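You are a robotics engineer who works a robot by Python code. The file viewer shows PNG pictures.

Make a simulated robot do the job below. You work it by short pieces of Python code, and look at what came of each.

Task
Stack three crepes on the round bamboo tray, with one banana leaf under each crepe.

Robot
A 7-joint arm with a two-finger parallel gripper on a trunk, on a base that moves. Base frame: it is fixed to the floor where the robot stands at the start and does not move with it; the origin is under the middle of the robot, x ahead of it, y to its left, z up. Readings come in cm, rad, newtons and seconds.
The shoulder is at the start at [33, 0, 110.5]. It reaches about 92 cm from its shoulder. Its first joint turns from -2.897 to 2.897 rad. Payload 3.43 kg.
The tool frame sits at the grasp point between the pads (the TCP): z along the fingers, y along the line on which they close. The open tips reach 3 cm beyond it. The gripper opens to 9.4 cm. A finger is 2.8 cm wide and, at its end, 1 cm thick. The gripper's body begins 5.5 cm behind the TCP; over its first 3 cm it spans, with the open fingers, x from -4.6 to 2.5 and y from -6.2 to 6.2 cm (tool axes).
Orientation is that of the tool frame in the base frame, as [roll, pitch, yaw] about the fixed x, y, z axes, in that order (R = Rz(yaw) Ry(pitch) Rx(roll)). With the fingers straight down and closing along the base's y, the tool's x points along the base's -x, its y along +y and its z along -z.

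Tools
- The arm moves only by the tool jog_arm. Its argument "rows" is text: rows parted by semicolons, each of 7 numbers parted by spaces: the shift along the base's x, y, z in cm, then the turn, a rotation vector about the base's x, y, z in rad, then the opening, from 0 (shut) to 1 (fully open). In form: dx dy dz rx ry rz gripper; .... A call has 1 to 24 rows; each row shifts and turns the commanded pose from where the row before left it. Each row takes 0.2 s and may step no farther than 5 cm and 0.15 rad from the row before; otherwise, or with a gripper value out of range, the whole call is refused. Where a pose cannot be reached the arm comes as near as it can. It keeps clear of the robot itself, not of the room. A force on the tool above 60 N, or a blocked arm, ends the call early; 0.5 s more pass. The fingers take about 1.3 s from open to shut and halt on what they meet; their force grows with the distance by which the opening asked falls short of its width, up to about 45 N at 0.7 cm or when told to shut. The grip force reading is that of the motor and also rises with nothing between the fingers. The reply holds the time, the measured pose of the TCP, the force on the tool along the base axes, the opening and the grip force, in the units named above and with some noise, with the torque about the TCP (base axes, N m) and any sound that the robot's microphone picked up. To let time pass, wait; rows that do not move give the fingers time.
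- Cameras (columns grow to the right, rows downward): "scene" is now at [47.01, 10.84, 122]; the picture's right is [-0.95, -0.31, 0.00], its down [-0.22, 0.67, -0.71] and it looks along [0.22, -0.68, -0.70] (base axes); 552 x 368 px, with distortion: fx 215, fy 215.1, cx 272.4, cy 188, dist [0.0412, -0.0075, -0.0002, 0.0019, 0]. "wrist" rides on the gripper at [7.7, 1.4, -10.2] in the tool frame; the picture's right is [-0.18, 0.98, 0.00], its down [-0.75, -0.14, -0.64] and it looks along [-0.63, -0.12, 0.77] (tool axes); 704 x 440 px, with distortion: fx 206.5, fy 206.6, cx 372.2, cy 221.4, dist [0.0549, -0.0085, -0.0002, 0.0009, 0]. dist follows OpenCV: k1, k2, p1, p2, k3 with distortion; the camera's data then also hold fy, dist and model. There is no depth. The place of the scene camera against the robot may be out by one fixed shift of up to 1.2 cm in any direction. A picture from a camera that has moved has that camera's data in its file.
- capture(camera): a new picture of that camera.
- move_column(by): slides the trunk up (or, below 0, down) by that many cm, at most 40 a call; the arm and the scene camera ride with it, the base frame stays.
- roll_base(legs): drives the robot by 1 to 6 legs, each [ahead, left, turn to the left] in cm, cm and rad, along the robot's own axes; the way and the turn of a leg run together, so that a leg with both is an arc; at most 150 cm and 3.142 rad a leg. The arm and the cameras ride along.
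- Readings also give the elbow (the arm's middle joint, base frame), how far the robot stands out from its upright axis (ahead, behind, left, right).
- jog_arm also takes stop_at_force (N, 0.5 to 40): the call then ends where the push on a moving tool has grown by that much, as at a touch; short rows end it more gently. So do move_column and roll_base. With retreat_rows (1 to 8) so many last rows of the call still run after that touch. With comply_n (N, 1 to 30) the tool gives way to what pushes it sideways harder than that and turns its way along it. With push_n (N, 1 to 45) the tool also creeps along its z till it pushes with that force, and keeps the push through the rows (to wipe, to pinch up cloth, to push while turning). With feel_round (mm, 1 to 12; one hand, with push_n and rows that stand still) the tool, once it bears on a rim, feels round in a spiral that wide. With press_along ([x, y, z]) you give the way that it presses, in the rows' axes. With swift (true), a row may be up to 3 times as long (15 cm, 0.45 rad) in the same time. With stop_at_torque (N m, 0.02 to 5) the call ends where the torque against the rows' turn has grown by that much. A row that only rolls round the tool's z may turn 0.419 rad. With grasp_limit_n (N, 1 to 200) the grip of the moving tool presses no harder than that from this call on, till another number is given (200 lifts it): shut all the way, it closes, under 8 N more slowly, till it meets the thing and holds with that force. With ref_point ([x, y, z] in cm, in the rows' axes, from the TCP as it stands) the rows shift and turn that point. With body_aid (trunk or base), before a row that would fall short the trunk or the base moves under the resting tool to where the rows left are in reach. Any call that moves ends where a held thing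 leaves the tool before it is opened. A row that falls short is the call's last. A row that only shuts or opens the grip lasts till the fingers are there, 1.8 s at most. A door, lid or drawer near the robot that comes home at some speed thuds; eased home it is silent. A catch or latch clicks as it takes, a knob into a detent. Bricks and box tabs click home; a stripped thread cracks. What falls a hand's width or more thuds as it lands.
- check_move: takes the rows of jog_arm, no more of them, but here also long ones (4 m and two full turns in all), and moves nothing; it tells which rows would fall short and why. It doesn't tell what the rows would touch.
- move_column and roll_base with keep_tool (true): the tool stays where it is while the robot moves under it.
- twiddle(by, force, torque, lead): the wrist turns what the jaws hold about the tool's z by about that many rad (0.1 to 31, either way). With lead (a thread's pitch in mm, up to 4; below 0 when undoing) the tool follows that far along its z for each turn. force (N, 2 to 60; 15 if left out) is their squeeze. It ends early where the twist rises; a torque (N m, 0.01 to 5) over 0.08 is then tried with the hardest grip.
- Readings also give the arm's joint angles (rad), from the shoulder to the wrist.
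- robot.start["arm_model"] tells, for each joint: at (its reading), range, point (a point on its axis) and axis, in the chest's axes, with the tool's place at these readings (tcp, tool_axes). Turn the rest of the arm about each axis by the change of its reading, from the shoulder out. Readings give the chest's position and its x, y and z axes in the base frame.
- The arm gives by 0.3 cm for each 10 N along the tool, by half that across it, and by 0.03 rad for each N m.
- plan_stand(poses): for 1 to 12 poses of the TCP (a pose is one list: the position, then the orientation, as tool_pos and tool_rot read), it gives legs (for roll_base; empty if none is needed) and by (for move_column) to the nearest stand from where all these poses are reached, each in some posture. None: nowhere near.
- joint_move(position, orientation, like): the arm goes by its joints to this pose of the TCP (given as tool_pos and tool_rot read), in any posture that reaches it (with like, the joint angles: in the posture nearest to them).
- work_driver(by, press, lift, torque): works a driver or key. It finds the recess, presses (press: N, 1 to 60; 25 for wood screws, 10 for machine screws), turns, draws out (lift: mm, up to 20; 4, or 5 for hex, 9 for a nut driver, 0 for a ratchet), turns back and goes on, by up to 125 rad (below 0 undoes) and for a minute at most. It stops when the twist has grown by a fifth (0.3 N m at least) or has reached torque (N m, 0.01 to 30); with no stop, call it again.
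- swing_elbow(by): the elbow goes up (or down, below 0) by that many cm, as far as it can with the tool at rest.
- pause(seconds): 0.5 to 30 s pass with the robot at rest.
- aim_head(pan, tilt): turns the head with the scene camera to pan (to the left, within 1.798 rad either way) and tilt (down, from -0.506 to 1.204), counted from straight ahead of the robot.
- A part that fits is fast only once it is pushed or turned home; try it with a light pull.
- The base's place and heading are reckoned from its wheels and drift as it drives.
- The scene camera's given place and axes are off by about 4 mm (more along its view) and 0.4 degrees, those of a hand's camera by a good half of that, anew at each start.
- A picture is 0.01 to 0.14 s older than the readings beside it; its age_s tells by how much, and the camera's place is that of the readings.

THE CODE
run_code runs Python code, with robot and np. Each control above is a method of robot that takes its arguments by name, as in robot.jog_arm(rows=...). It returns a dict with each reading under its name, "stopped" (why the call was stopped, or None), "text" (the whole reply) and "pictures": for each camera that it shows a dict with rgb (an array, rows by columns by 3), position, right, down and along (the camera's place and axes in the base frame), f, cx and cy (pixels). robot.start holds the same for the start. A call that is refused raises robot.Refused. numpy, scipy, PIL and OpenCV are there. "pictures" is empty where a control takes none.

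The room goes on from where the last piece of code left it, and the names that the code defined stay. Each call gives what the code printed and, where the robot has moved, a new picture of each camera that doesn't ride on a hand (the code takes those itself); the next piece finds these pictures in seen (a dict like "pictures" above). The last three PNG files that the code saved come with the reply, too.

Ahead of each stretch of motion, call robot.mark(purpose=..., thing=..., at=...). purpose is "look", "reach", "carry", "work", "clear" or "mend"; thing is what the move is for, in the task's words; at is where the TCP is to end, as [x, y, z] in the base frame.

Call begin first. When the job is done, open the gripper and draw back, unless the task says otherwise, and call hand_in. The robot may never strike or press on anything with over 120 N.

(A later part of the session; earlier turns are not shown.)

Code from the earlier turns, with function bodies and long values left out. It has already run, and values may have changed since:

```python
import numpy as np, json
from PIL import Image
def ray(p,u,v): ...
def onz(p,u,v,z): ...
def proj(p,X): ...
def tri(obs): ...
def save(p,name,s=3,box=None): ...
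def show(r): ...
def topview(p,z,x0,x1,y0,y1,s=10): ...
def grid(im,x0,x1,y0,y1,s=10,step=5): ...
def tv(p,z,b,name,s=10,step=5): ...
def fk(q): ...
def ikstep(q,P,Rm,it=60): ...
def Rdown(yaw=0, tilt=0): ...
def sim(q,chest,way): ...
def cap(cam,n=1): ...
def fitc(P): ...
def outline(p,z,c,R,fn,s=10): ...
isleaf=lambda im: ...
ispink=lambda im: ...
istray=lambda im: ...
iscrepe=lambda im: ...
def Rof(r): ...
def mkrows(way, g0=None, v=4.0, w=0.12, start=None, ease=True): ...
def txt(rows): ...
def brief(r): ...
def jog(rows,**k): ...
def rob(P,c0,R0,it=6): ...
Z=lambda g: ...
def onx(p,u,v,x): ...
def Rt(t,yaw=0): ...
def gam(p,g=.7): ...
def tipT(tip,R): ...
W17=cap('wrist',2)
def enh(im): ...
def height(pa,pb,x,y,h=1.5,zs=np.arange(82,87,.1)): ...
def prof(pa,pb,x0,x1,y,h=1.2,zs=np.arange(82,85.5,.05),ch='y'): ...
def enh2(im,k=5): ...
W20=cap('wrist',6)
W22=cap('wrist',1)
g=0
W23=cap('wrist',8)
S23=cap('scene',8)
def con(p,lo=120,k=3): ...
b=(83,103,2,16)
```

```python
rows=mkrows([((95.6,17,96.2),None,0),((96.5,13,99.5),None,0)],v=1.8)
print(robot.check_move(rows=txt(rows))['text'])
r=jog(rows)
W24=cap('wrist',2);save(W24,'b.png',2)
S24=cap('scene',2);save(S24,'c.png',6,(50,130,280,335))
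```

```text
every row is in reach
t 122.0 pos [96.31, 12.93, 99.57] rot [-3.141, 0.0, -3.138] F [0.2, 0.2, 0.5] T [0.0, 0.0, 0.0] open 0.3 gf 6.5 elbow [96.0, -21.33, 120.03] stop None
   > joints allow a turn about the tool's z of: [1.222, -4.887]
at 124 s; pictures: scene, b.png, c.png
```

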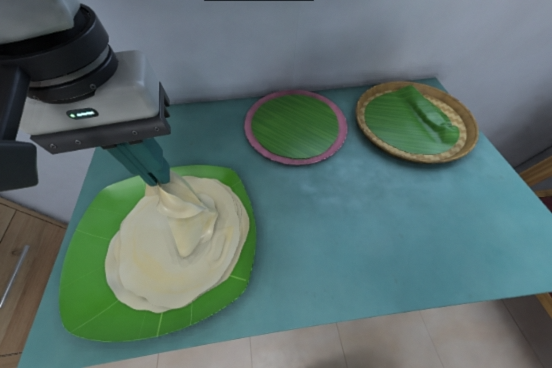

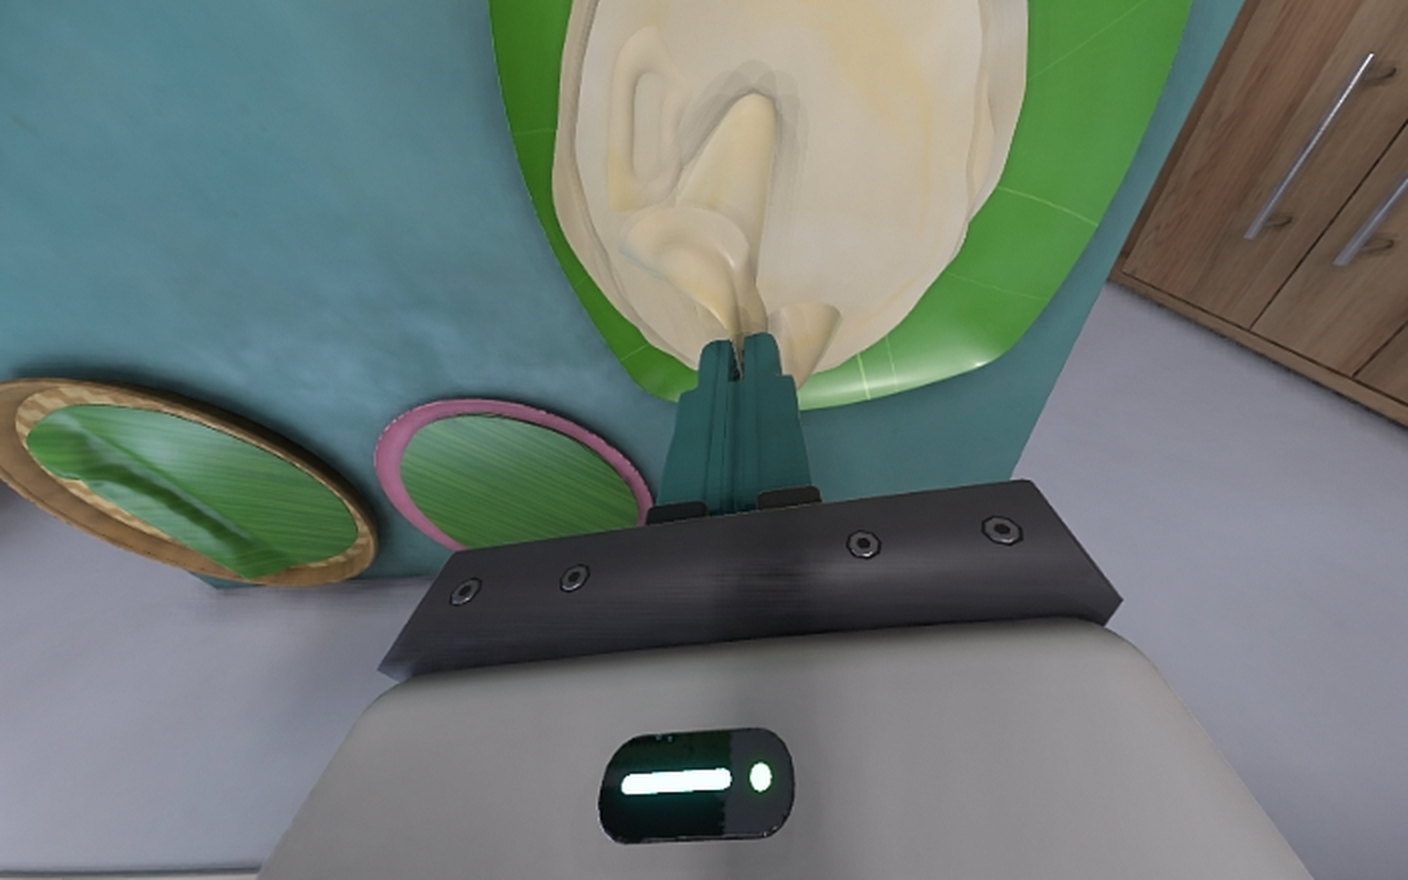

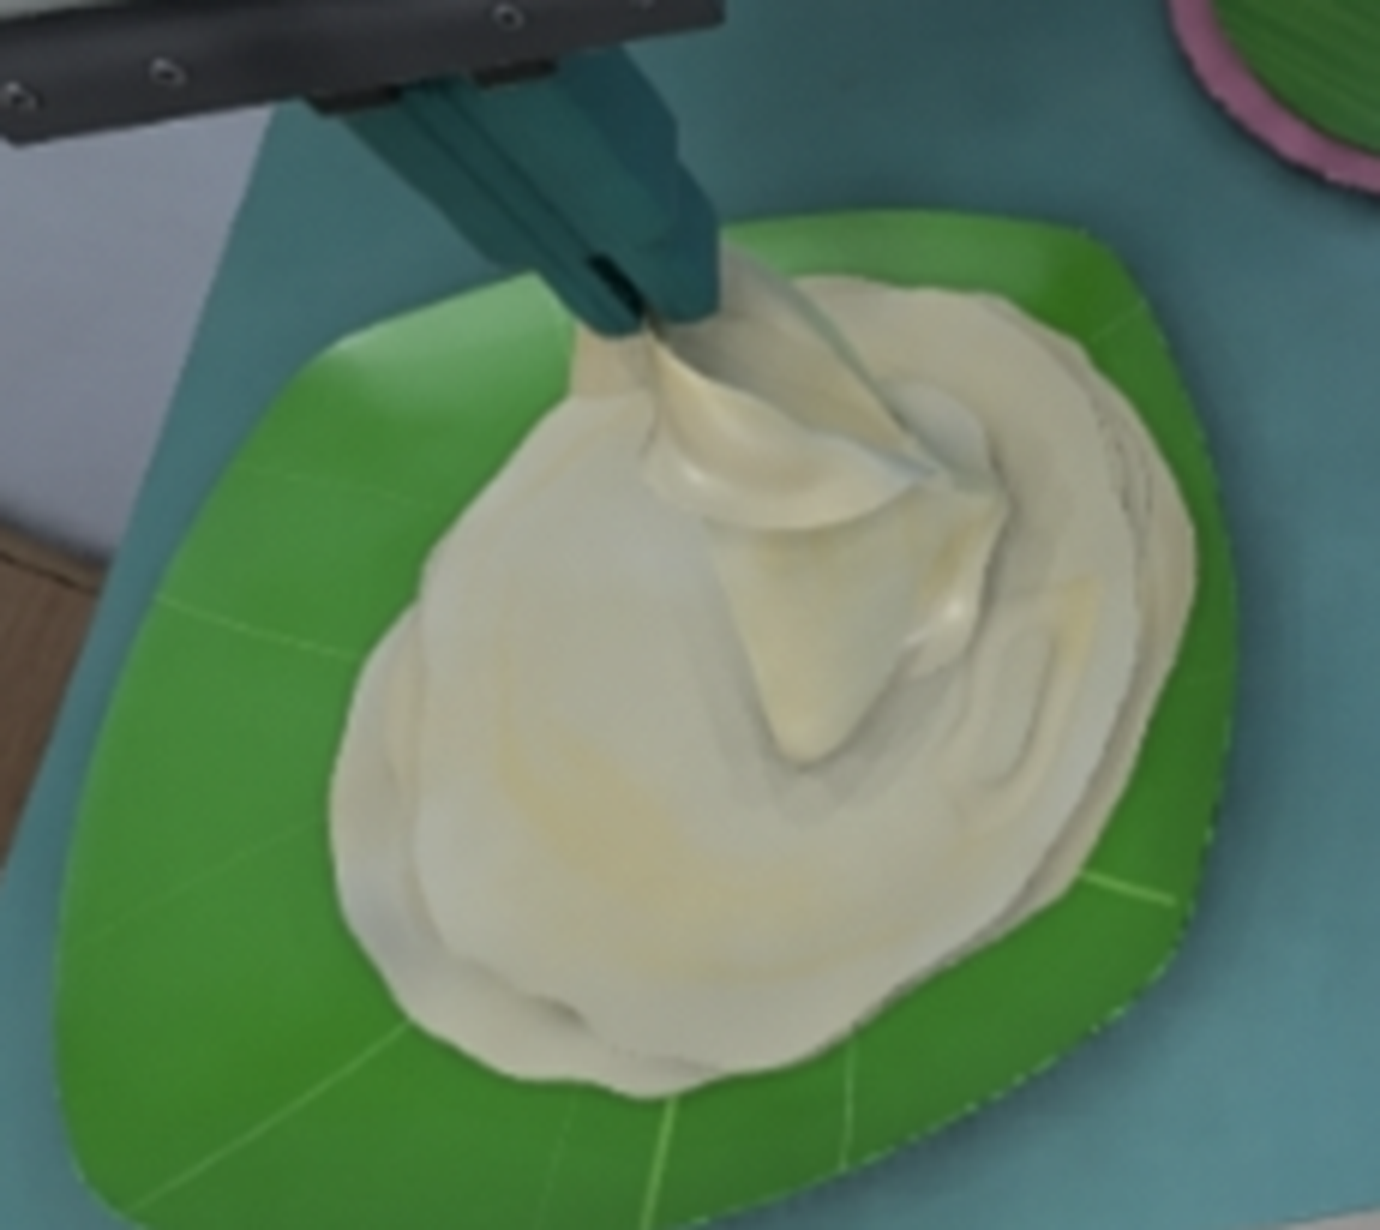

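```python
rows=mkrows([((97.5,11,104),None,0),((101,0,105.5),None,0),((106.5,-28,105),None,0),((108,-44.5,104),Rt(0),0)],v=3.2)
print(len(rows),robot.check_move(rows=txt(rows[:24]))['text'])
r=jog(rows)
W25=cap('wrist',1);save(W25,'b.png',2)
S25=cap('scene',1);save(S25,'c.png',6,(340,0,552,190))
S25=cap('scene',4);save(con(S25,115,4),'a.png',8,(95,170,260,320))
```

```text
21 every row is in reach
t 128.3 pos [108.07, -44.45, 103.84] rot [3.139, -0.003, 3.136] F [0.4, -0.4, -0.7] T [-0.06, -0.01, -0.01] open 0.3 gf 5.8 elbow [74.63, -48.55, 118.29] stop None
   > joints allow a turn about the tool's z of: [2.618, -3.316]
at 133 s; pictures: scene, b.png, c.png, a.png
```

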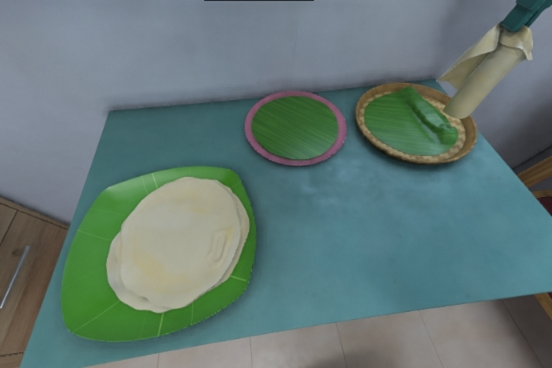

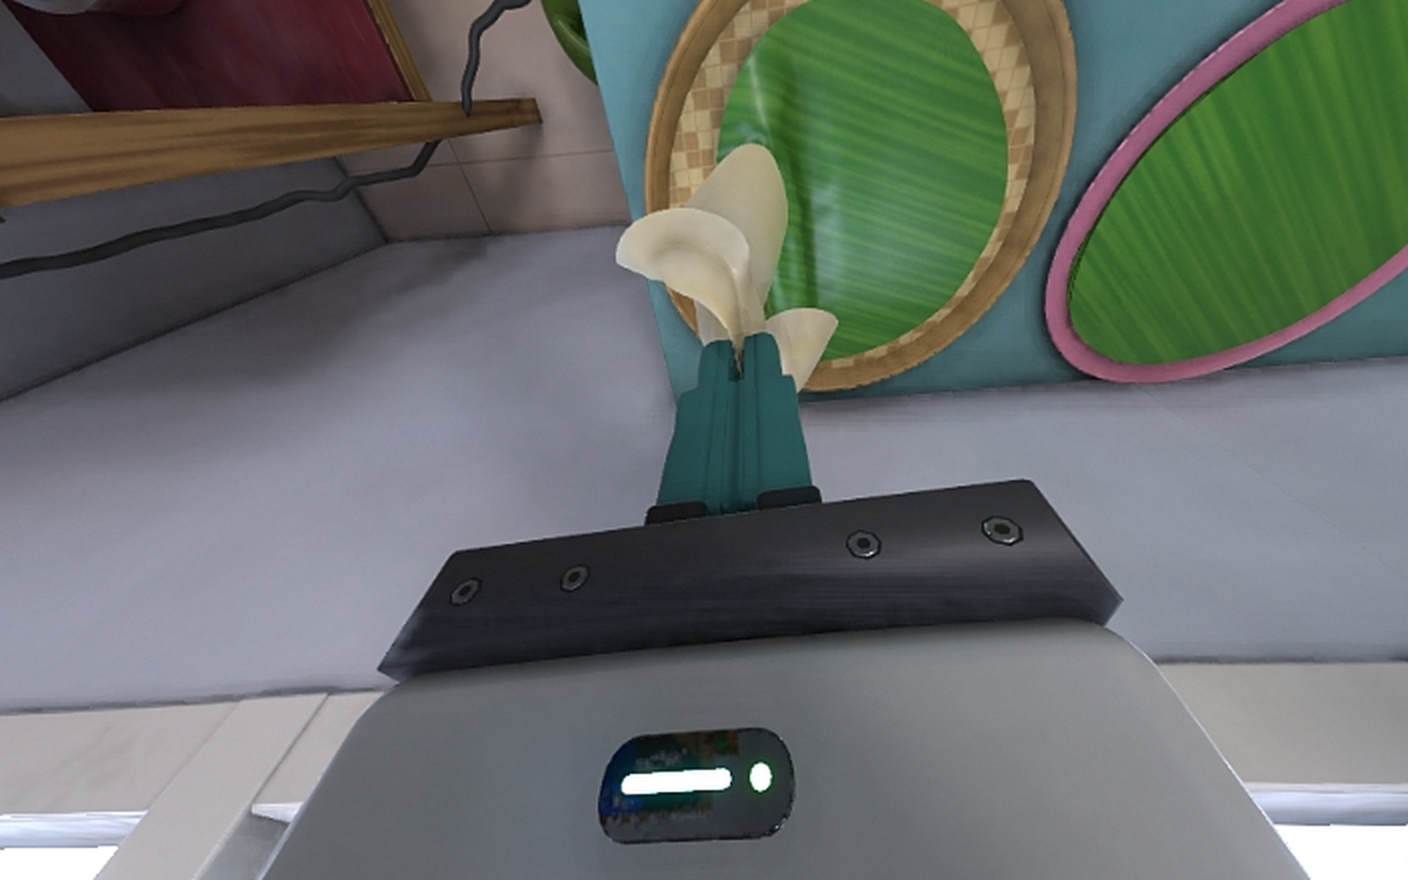

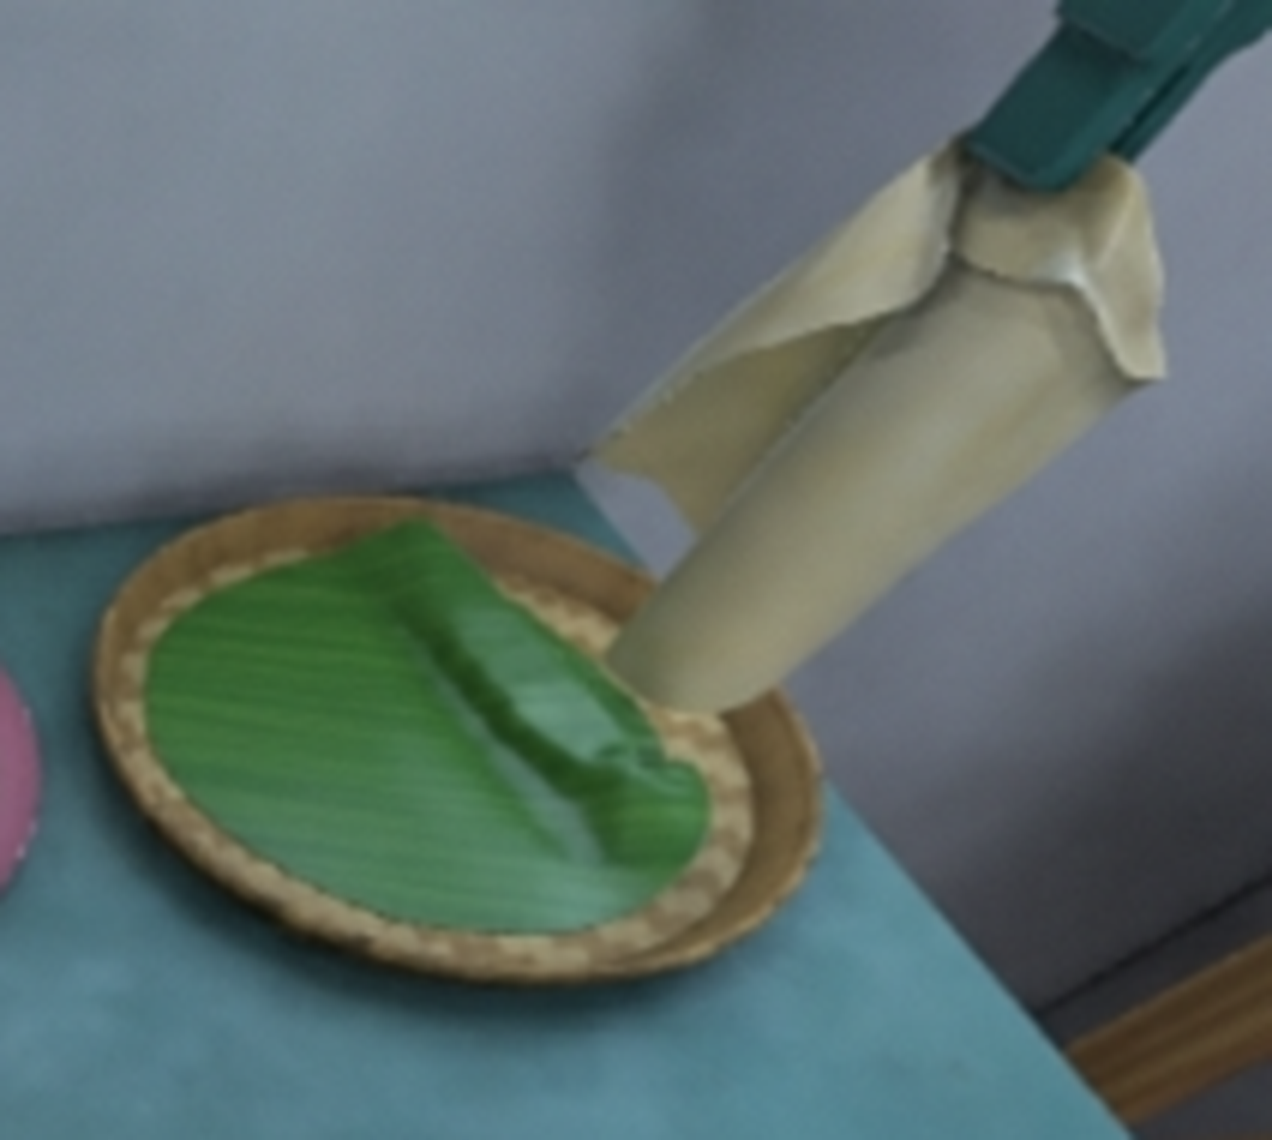

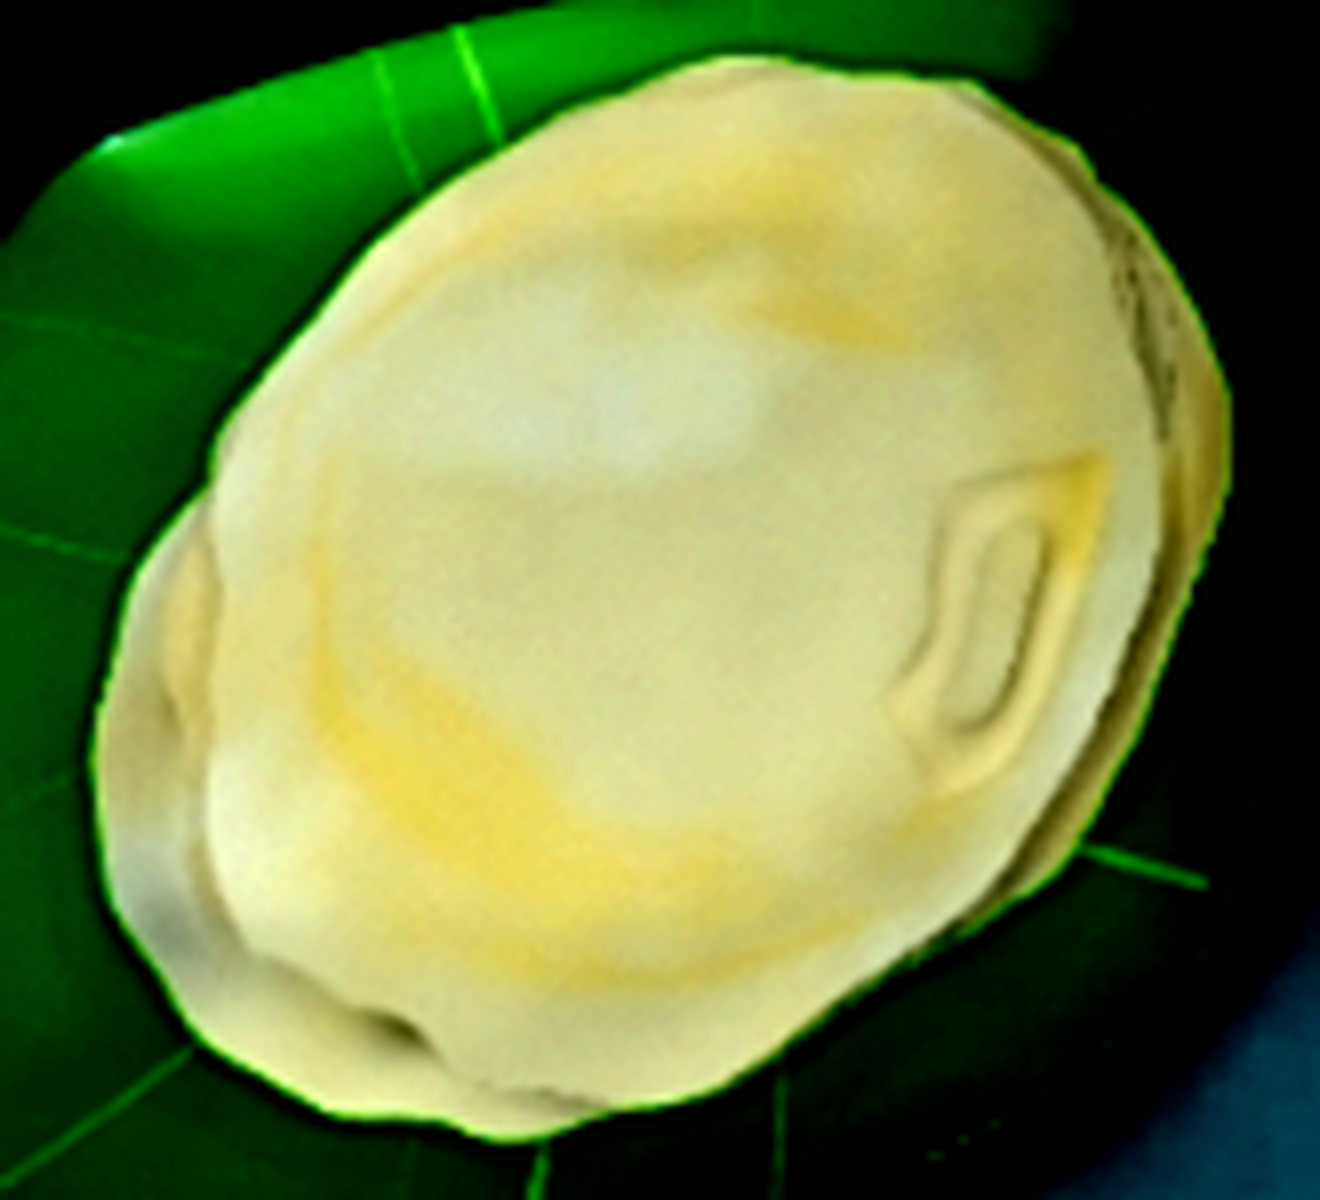

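```python
print('near lobe bottom',tri([(W25,750/2,145/2),(S25,340+700/6,712/6)]))
print('far lobe',tri([(W25,835/2,318/2),(S25,340+590/6,460/6)]))
rows=mkrows([((109.5,-47.5,101.5),None,0),((109.8,-46,99),None,0),((109.3,-41.5,95.5),None,0),((108.6,-38,92.5),Rt(0),0)],v=1.2)
r=jog(rows)
W26=cap('wrist',1);save(W26,'b.png',4,(200,0,560,260))
S26=cap('scene',1);save(S26,'c.png',7,(340,20,530,180))
```

```text
near lobe bottom (array([103.07892825, -42.75316789,  87.57848986]), [array([3. , 5.2]), array([2.4, 1.5])])
far lobe (array([110.67923791, -39.68354651,  92.49668176]), [array([1.2, 2.4]), array([0.7, 1.2])])
t 139.1 pos [108.64, -37.79, 92.53] rot [-3.14, 0.005, -3.137] F [0.6, -0.1, -0.5] T [-0.03, 0.0, 0.0] open 0.3 gf 6.9 elbow [75.8, -48.76, 111.83] stop None
   > joints allow a turn about the tool's z of: [2.443, -3.491]
at 139 s; pictures: scene, b.png, c.png
```

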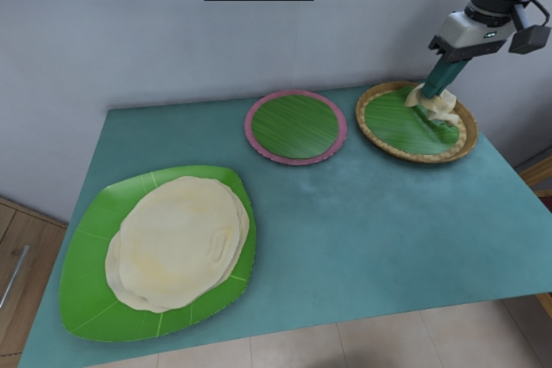

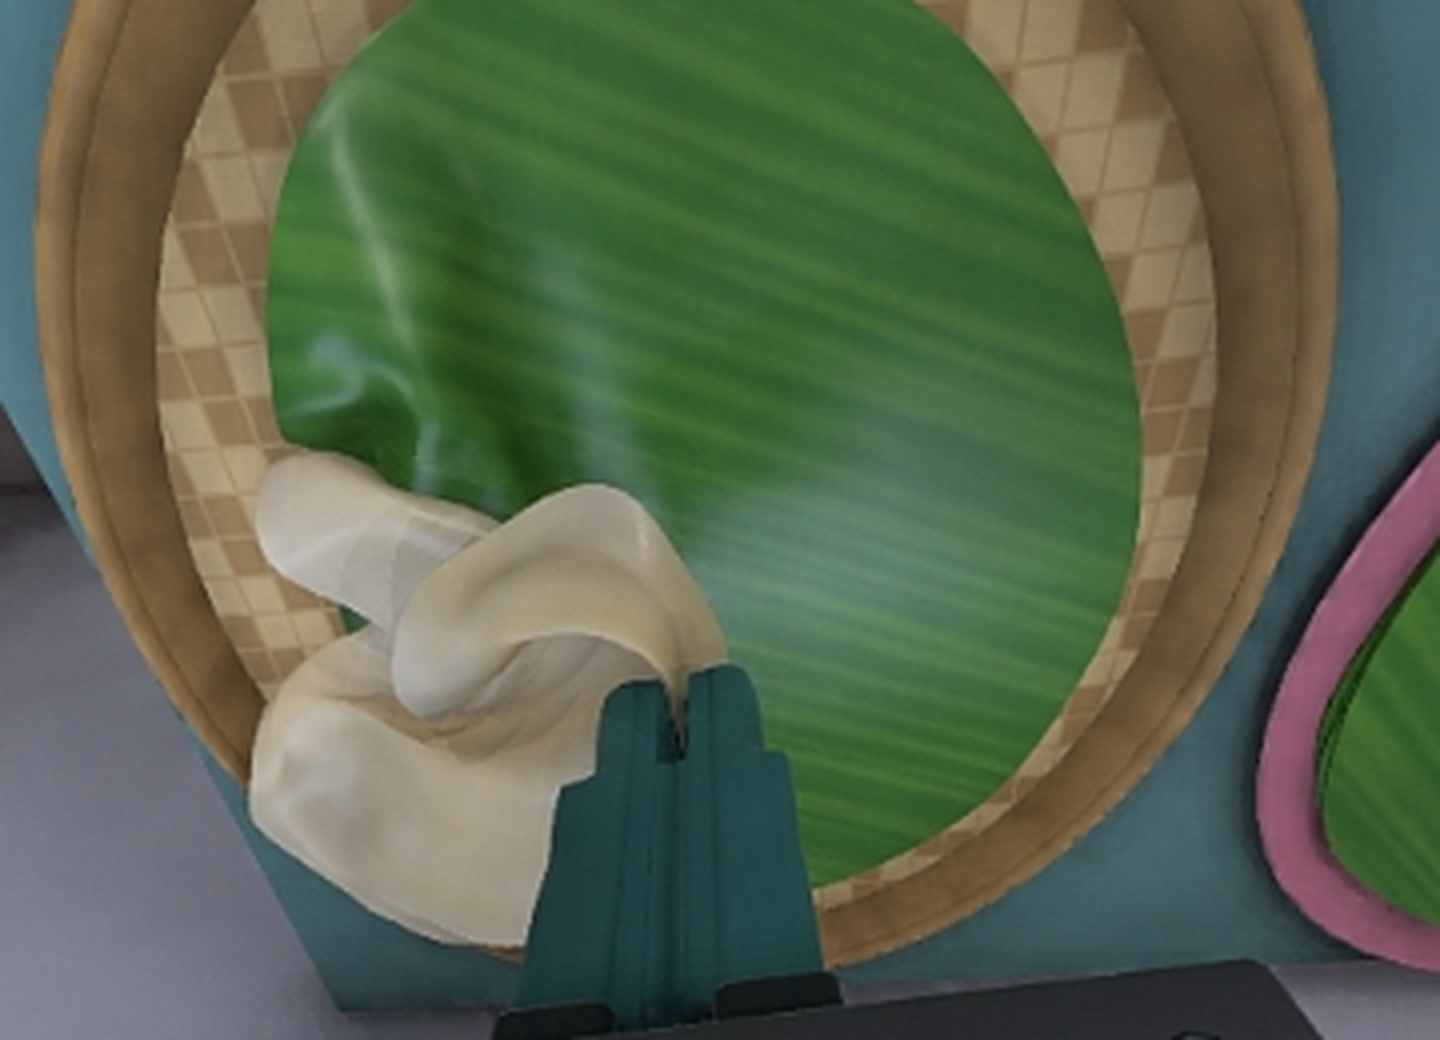

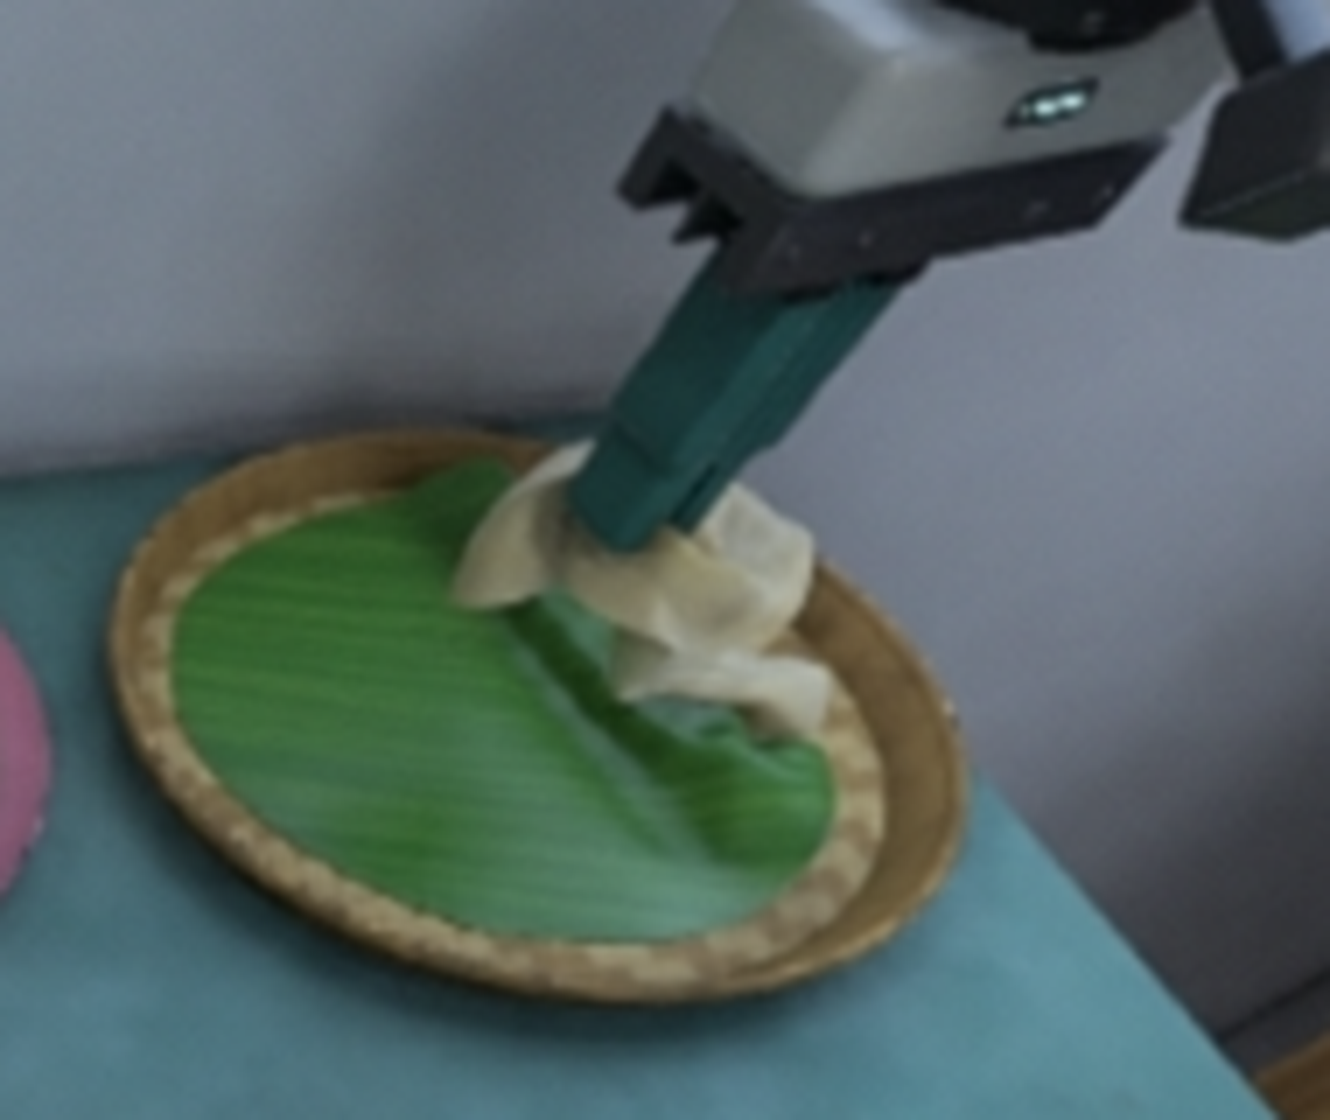

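```python
rows=mkrows([((107.5,-33,90.5),None,0),((106.5,-29.5,89.0),Rt(0),0)],v=1.0)
r=jog(rows)
W27=cap('wrist',2);save(W27,'b.png',4,(140,0,500,260))
S27=cap('scene',2);save(S27,'c.png',7,(340,20,530,180))
```

```text
t 141.9 pos [106.4, -29.56, 88.95] rot [3.141, -0.002, -3.139] F [0.3, -0.6, 0.1] T [-0.02, 0.04, -0.03] open 0.3 gf 6.6 elbow [77.41, -47.97, 110.19] stop None
   > joints allow a turn about the tool's z of: [2.094, -3.84]
at 142 s; pictures: scene, b.png, c.png
```

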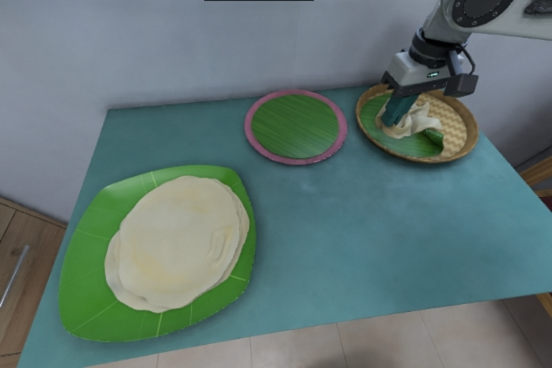

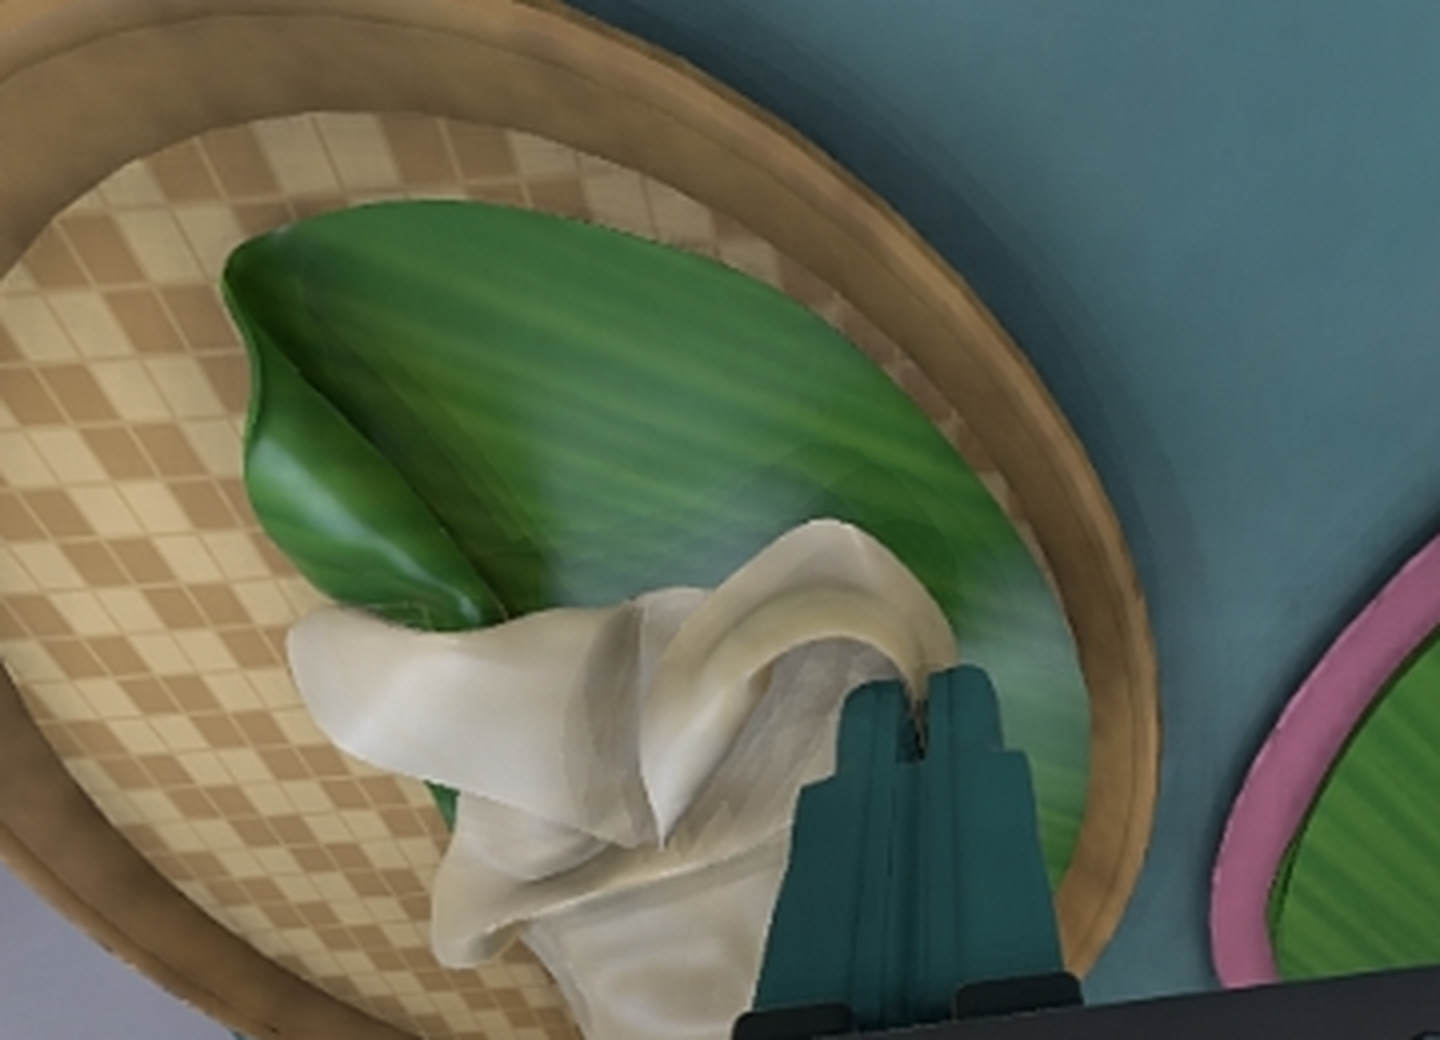

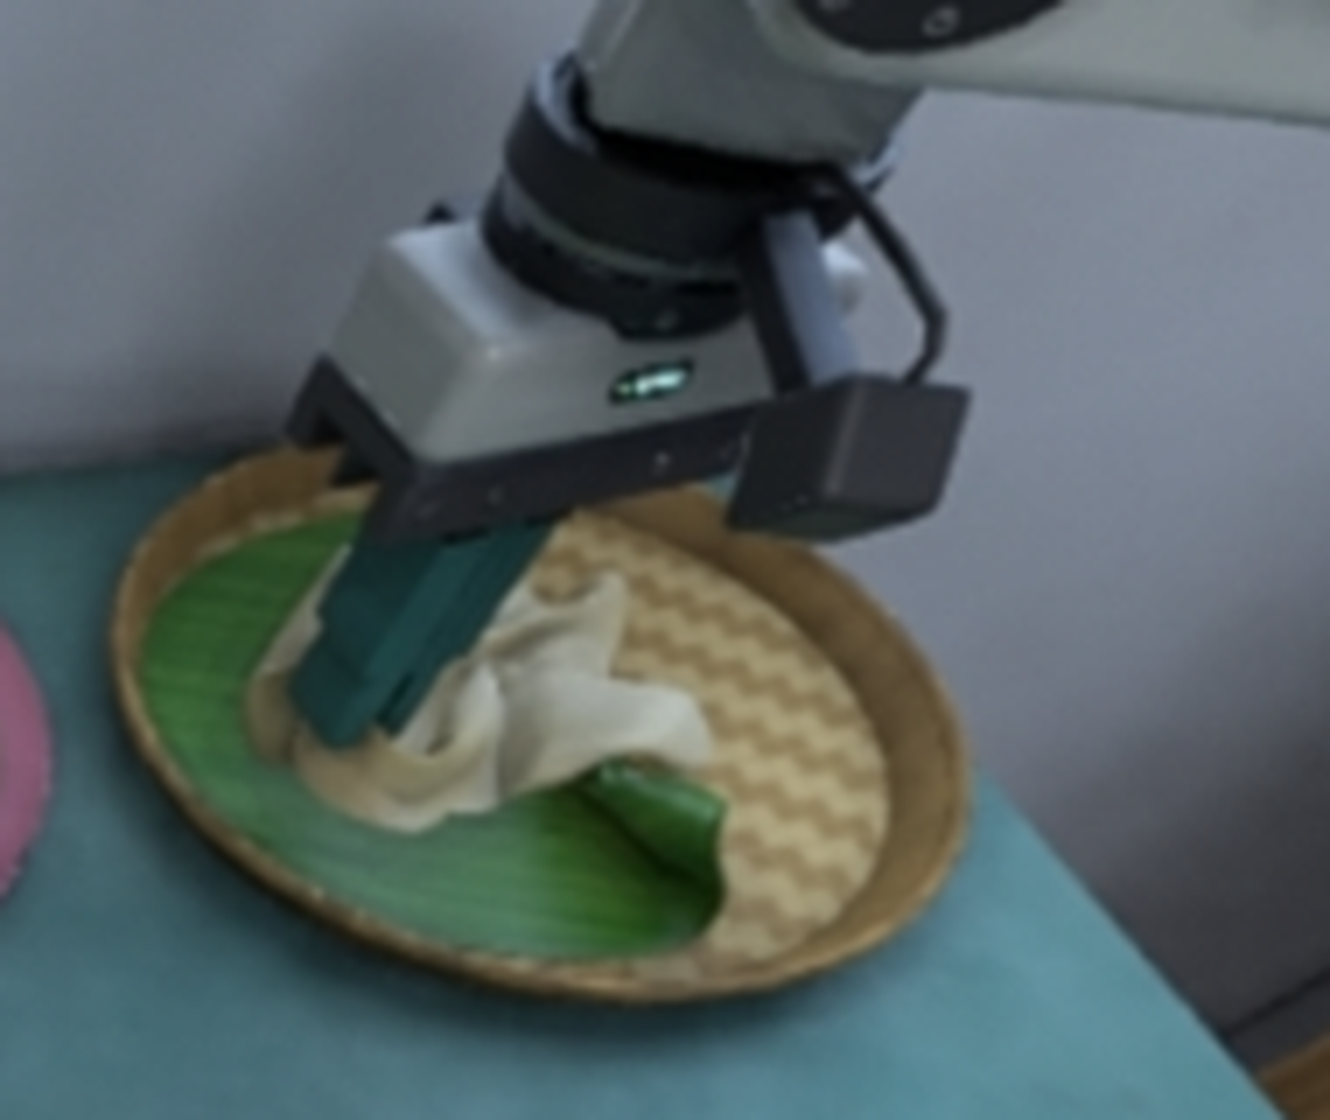

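```python
robot.mark(purpose='mend',thing='crepe',at=[108,-43,103])
rows=mkrows([((107,-35,93.5),None,0),((108,-42,98),None,0),((108,-44,103),Rt(0),0)],v=1.8)
r=jog(rows)
W28=cap('wrist',1);save(W28,'b.png',3,(240,0,600,260))
S28=cap('scene',1);save(S28,'c.png',5,(340,0,552,180))
```

```text
t 145.2 pos [108.09, -44.11, 102.83] rot [-3.141, -0.002, 3.138] F [0.9, 0.3, 0.3] T [-0.01, 0.01, 0.0] open 0.3 gf 6.7 elbow [74.37, -48.74, 117.65] stop None
   > joints allow a turn about the tool's z of: [2.618, -3.316]
at 147 s; pictures: scene, b.png, c.png
```

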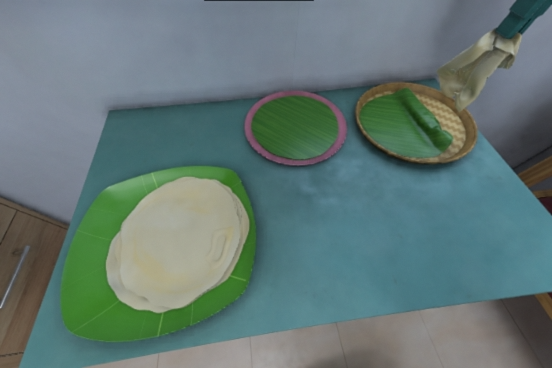

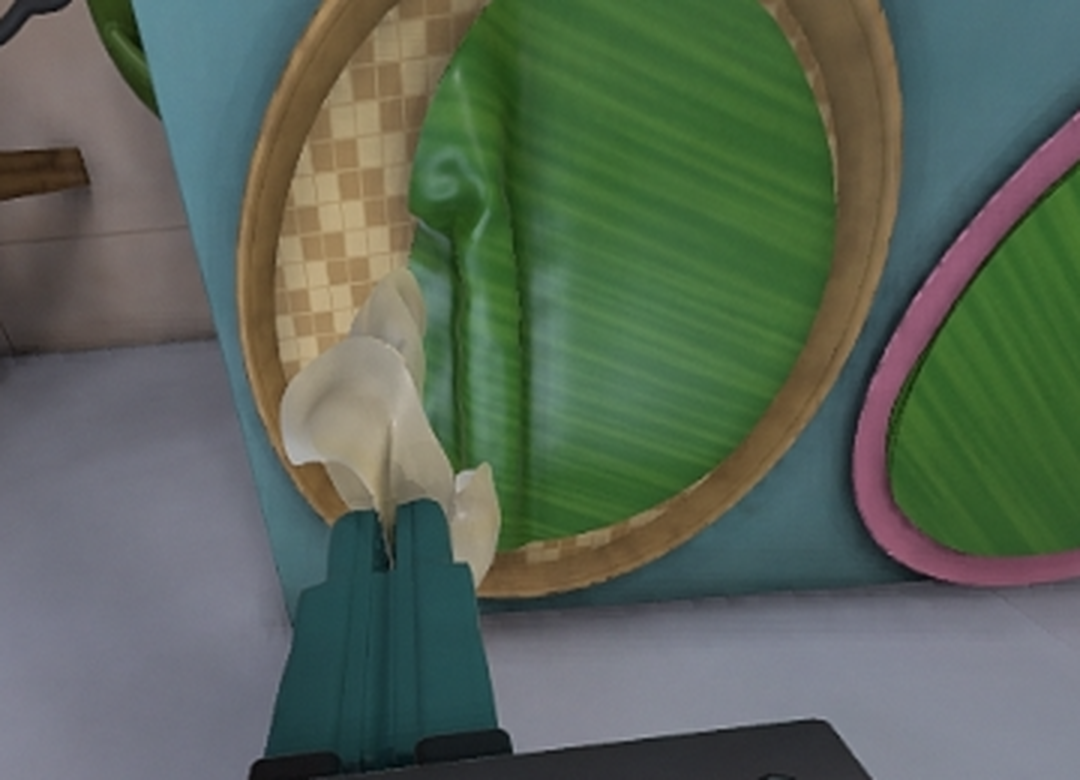

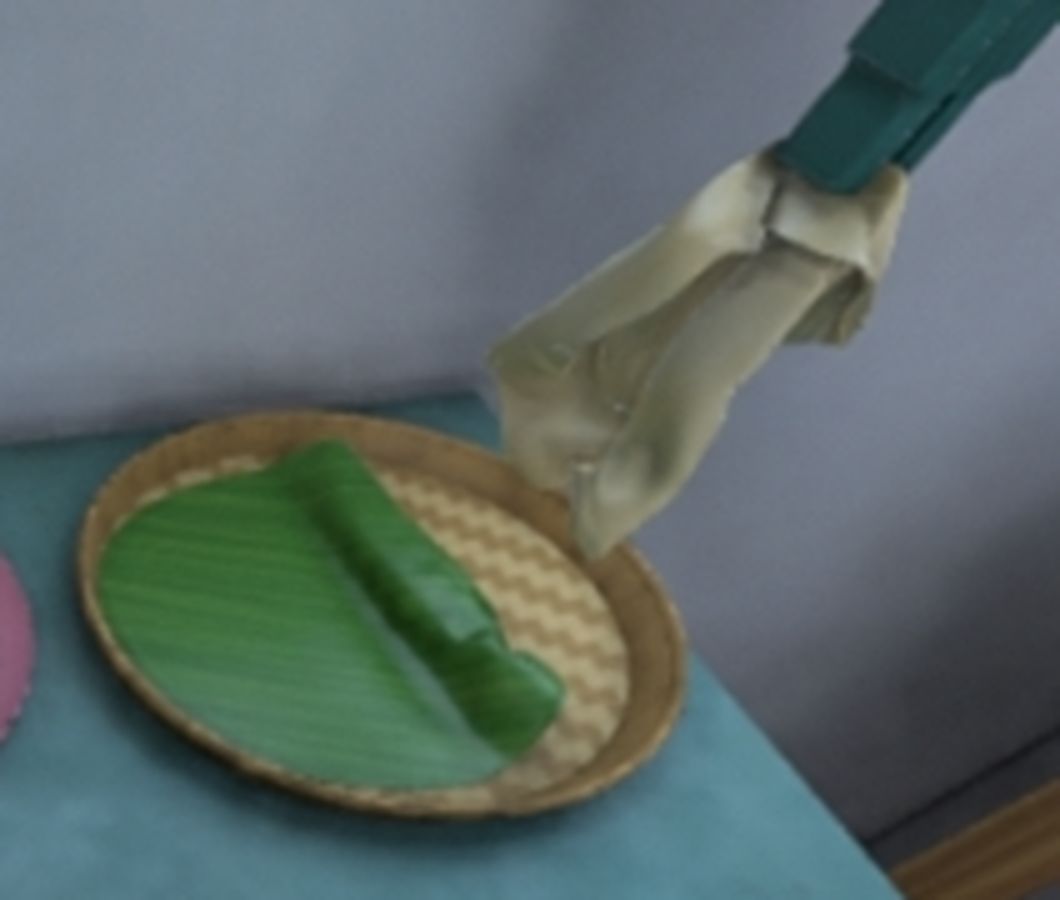

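```python
robot.mark(purpose='mend',thing='crepe',at=[90,-6,87])
rows1=mkrows([((100,-44,104),None,0),((89,-40,102),None,0)],v=3.5)
rows2=mkrows([((88.5,-36,98),None,0),((88.8,-28,92.5),None,0),((89.3,-18,88.8),None,0),((90,-7,87.3),Rt(0),0)],v=1.8,start=((89,-40,102),Rt(0)),g0=0)
print(len(rows1),len(rows2),robot.check_move(rows=txt([np.r_[-19,4,-1,0,0,0,0],np.r_[0,12,-9.5,0,0,0,0],np.r_[1,21,-5.2,0,0,0,0]]))['text'])
r=jog(rows1);r=jog(rows2)
W29=cap('wrist',1);save(W29,'b.png',3,(100,0,500,260))
S29=cap('scene',1);save(S29,'c.png',5,(230,130,450,300))
```

```text
7 22 would fall short: row 2, 3 (row 2: joint 4 at its end (1 is at the shoulder); short by 4.8 cm and 0.0 rad; another posture of the arm reaches the last pose; with body_aid the robot looks for a place from which the rows are in reach)
t 149.9 pos [89.2, -40.03, 102.15] rot [-3.141, 0.0, 3.138] F [0.4, 0.2, -0.1] T [0.03, 0.01, 0.02] open 0.3 gf 6.2 elbow [57.24, -51.39, 117.29] stop None
   > joints allow a turn about the tool's z of: [2.443, -3.665]
t 152.0 pos [88.75, -32.68, 95.37] rot [-3.141, -0.002, 3.138] F [0.6, 0.5, 0.2] T [-0.01, 0.01, -0.02] open 0.3 gf 6.4 elbow [59.82, -51.46, 118.23] stop None
   > out of reach, approached as far as the arm can: row 7 (row 7: the arm would meet the robot's body; short by 1.7 cm and 0.0 rad)
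   > joints allow a turn about the tool's z of: [2.094, -3.84]
at 153 s; pictures: scene, b.png, c.png
```

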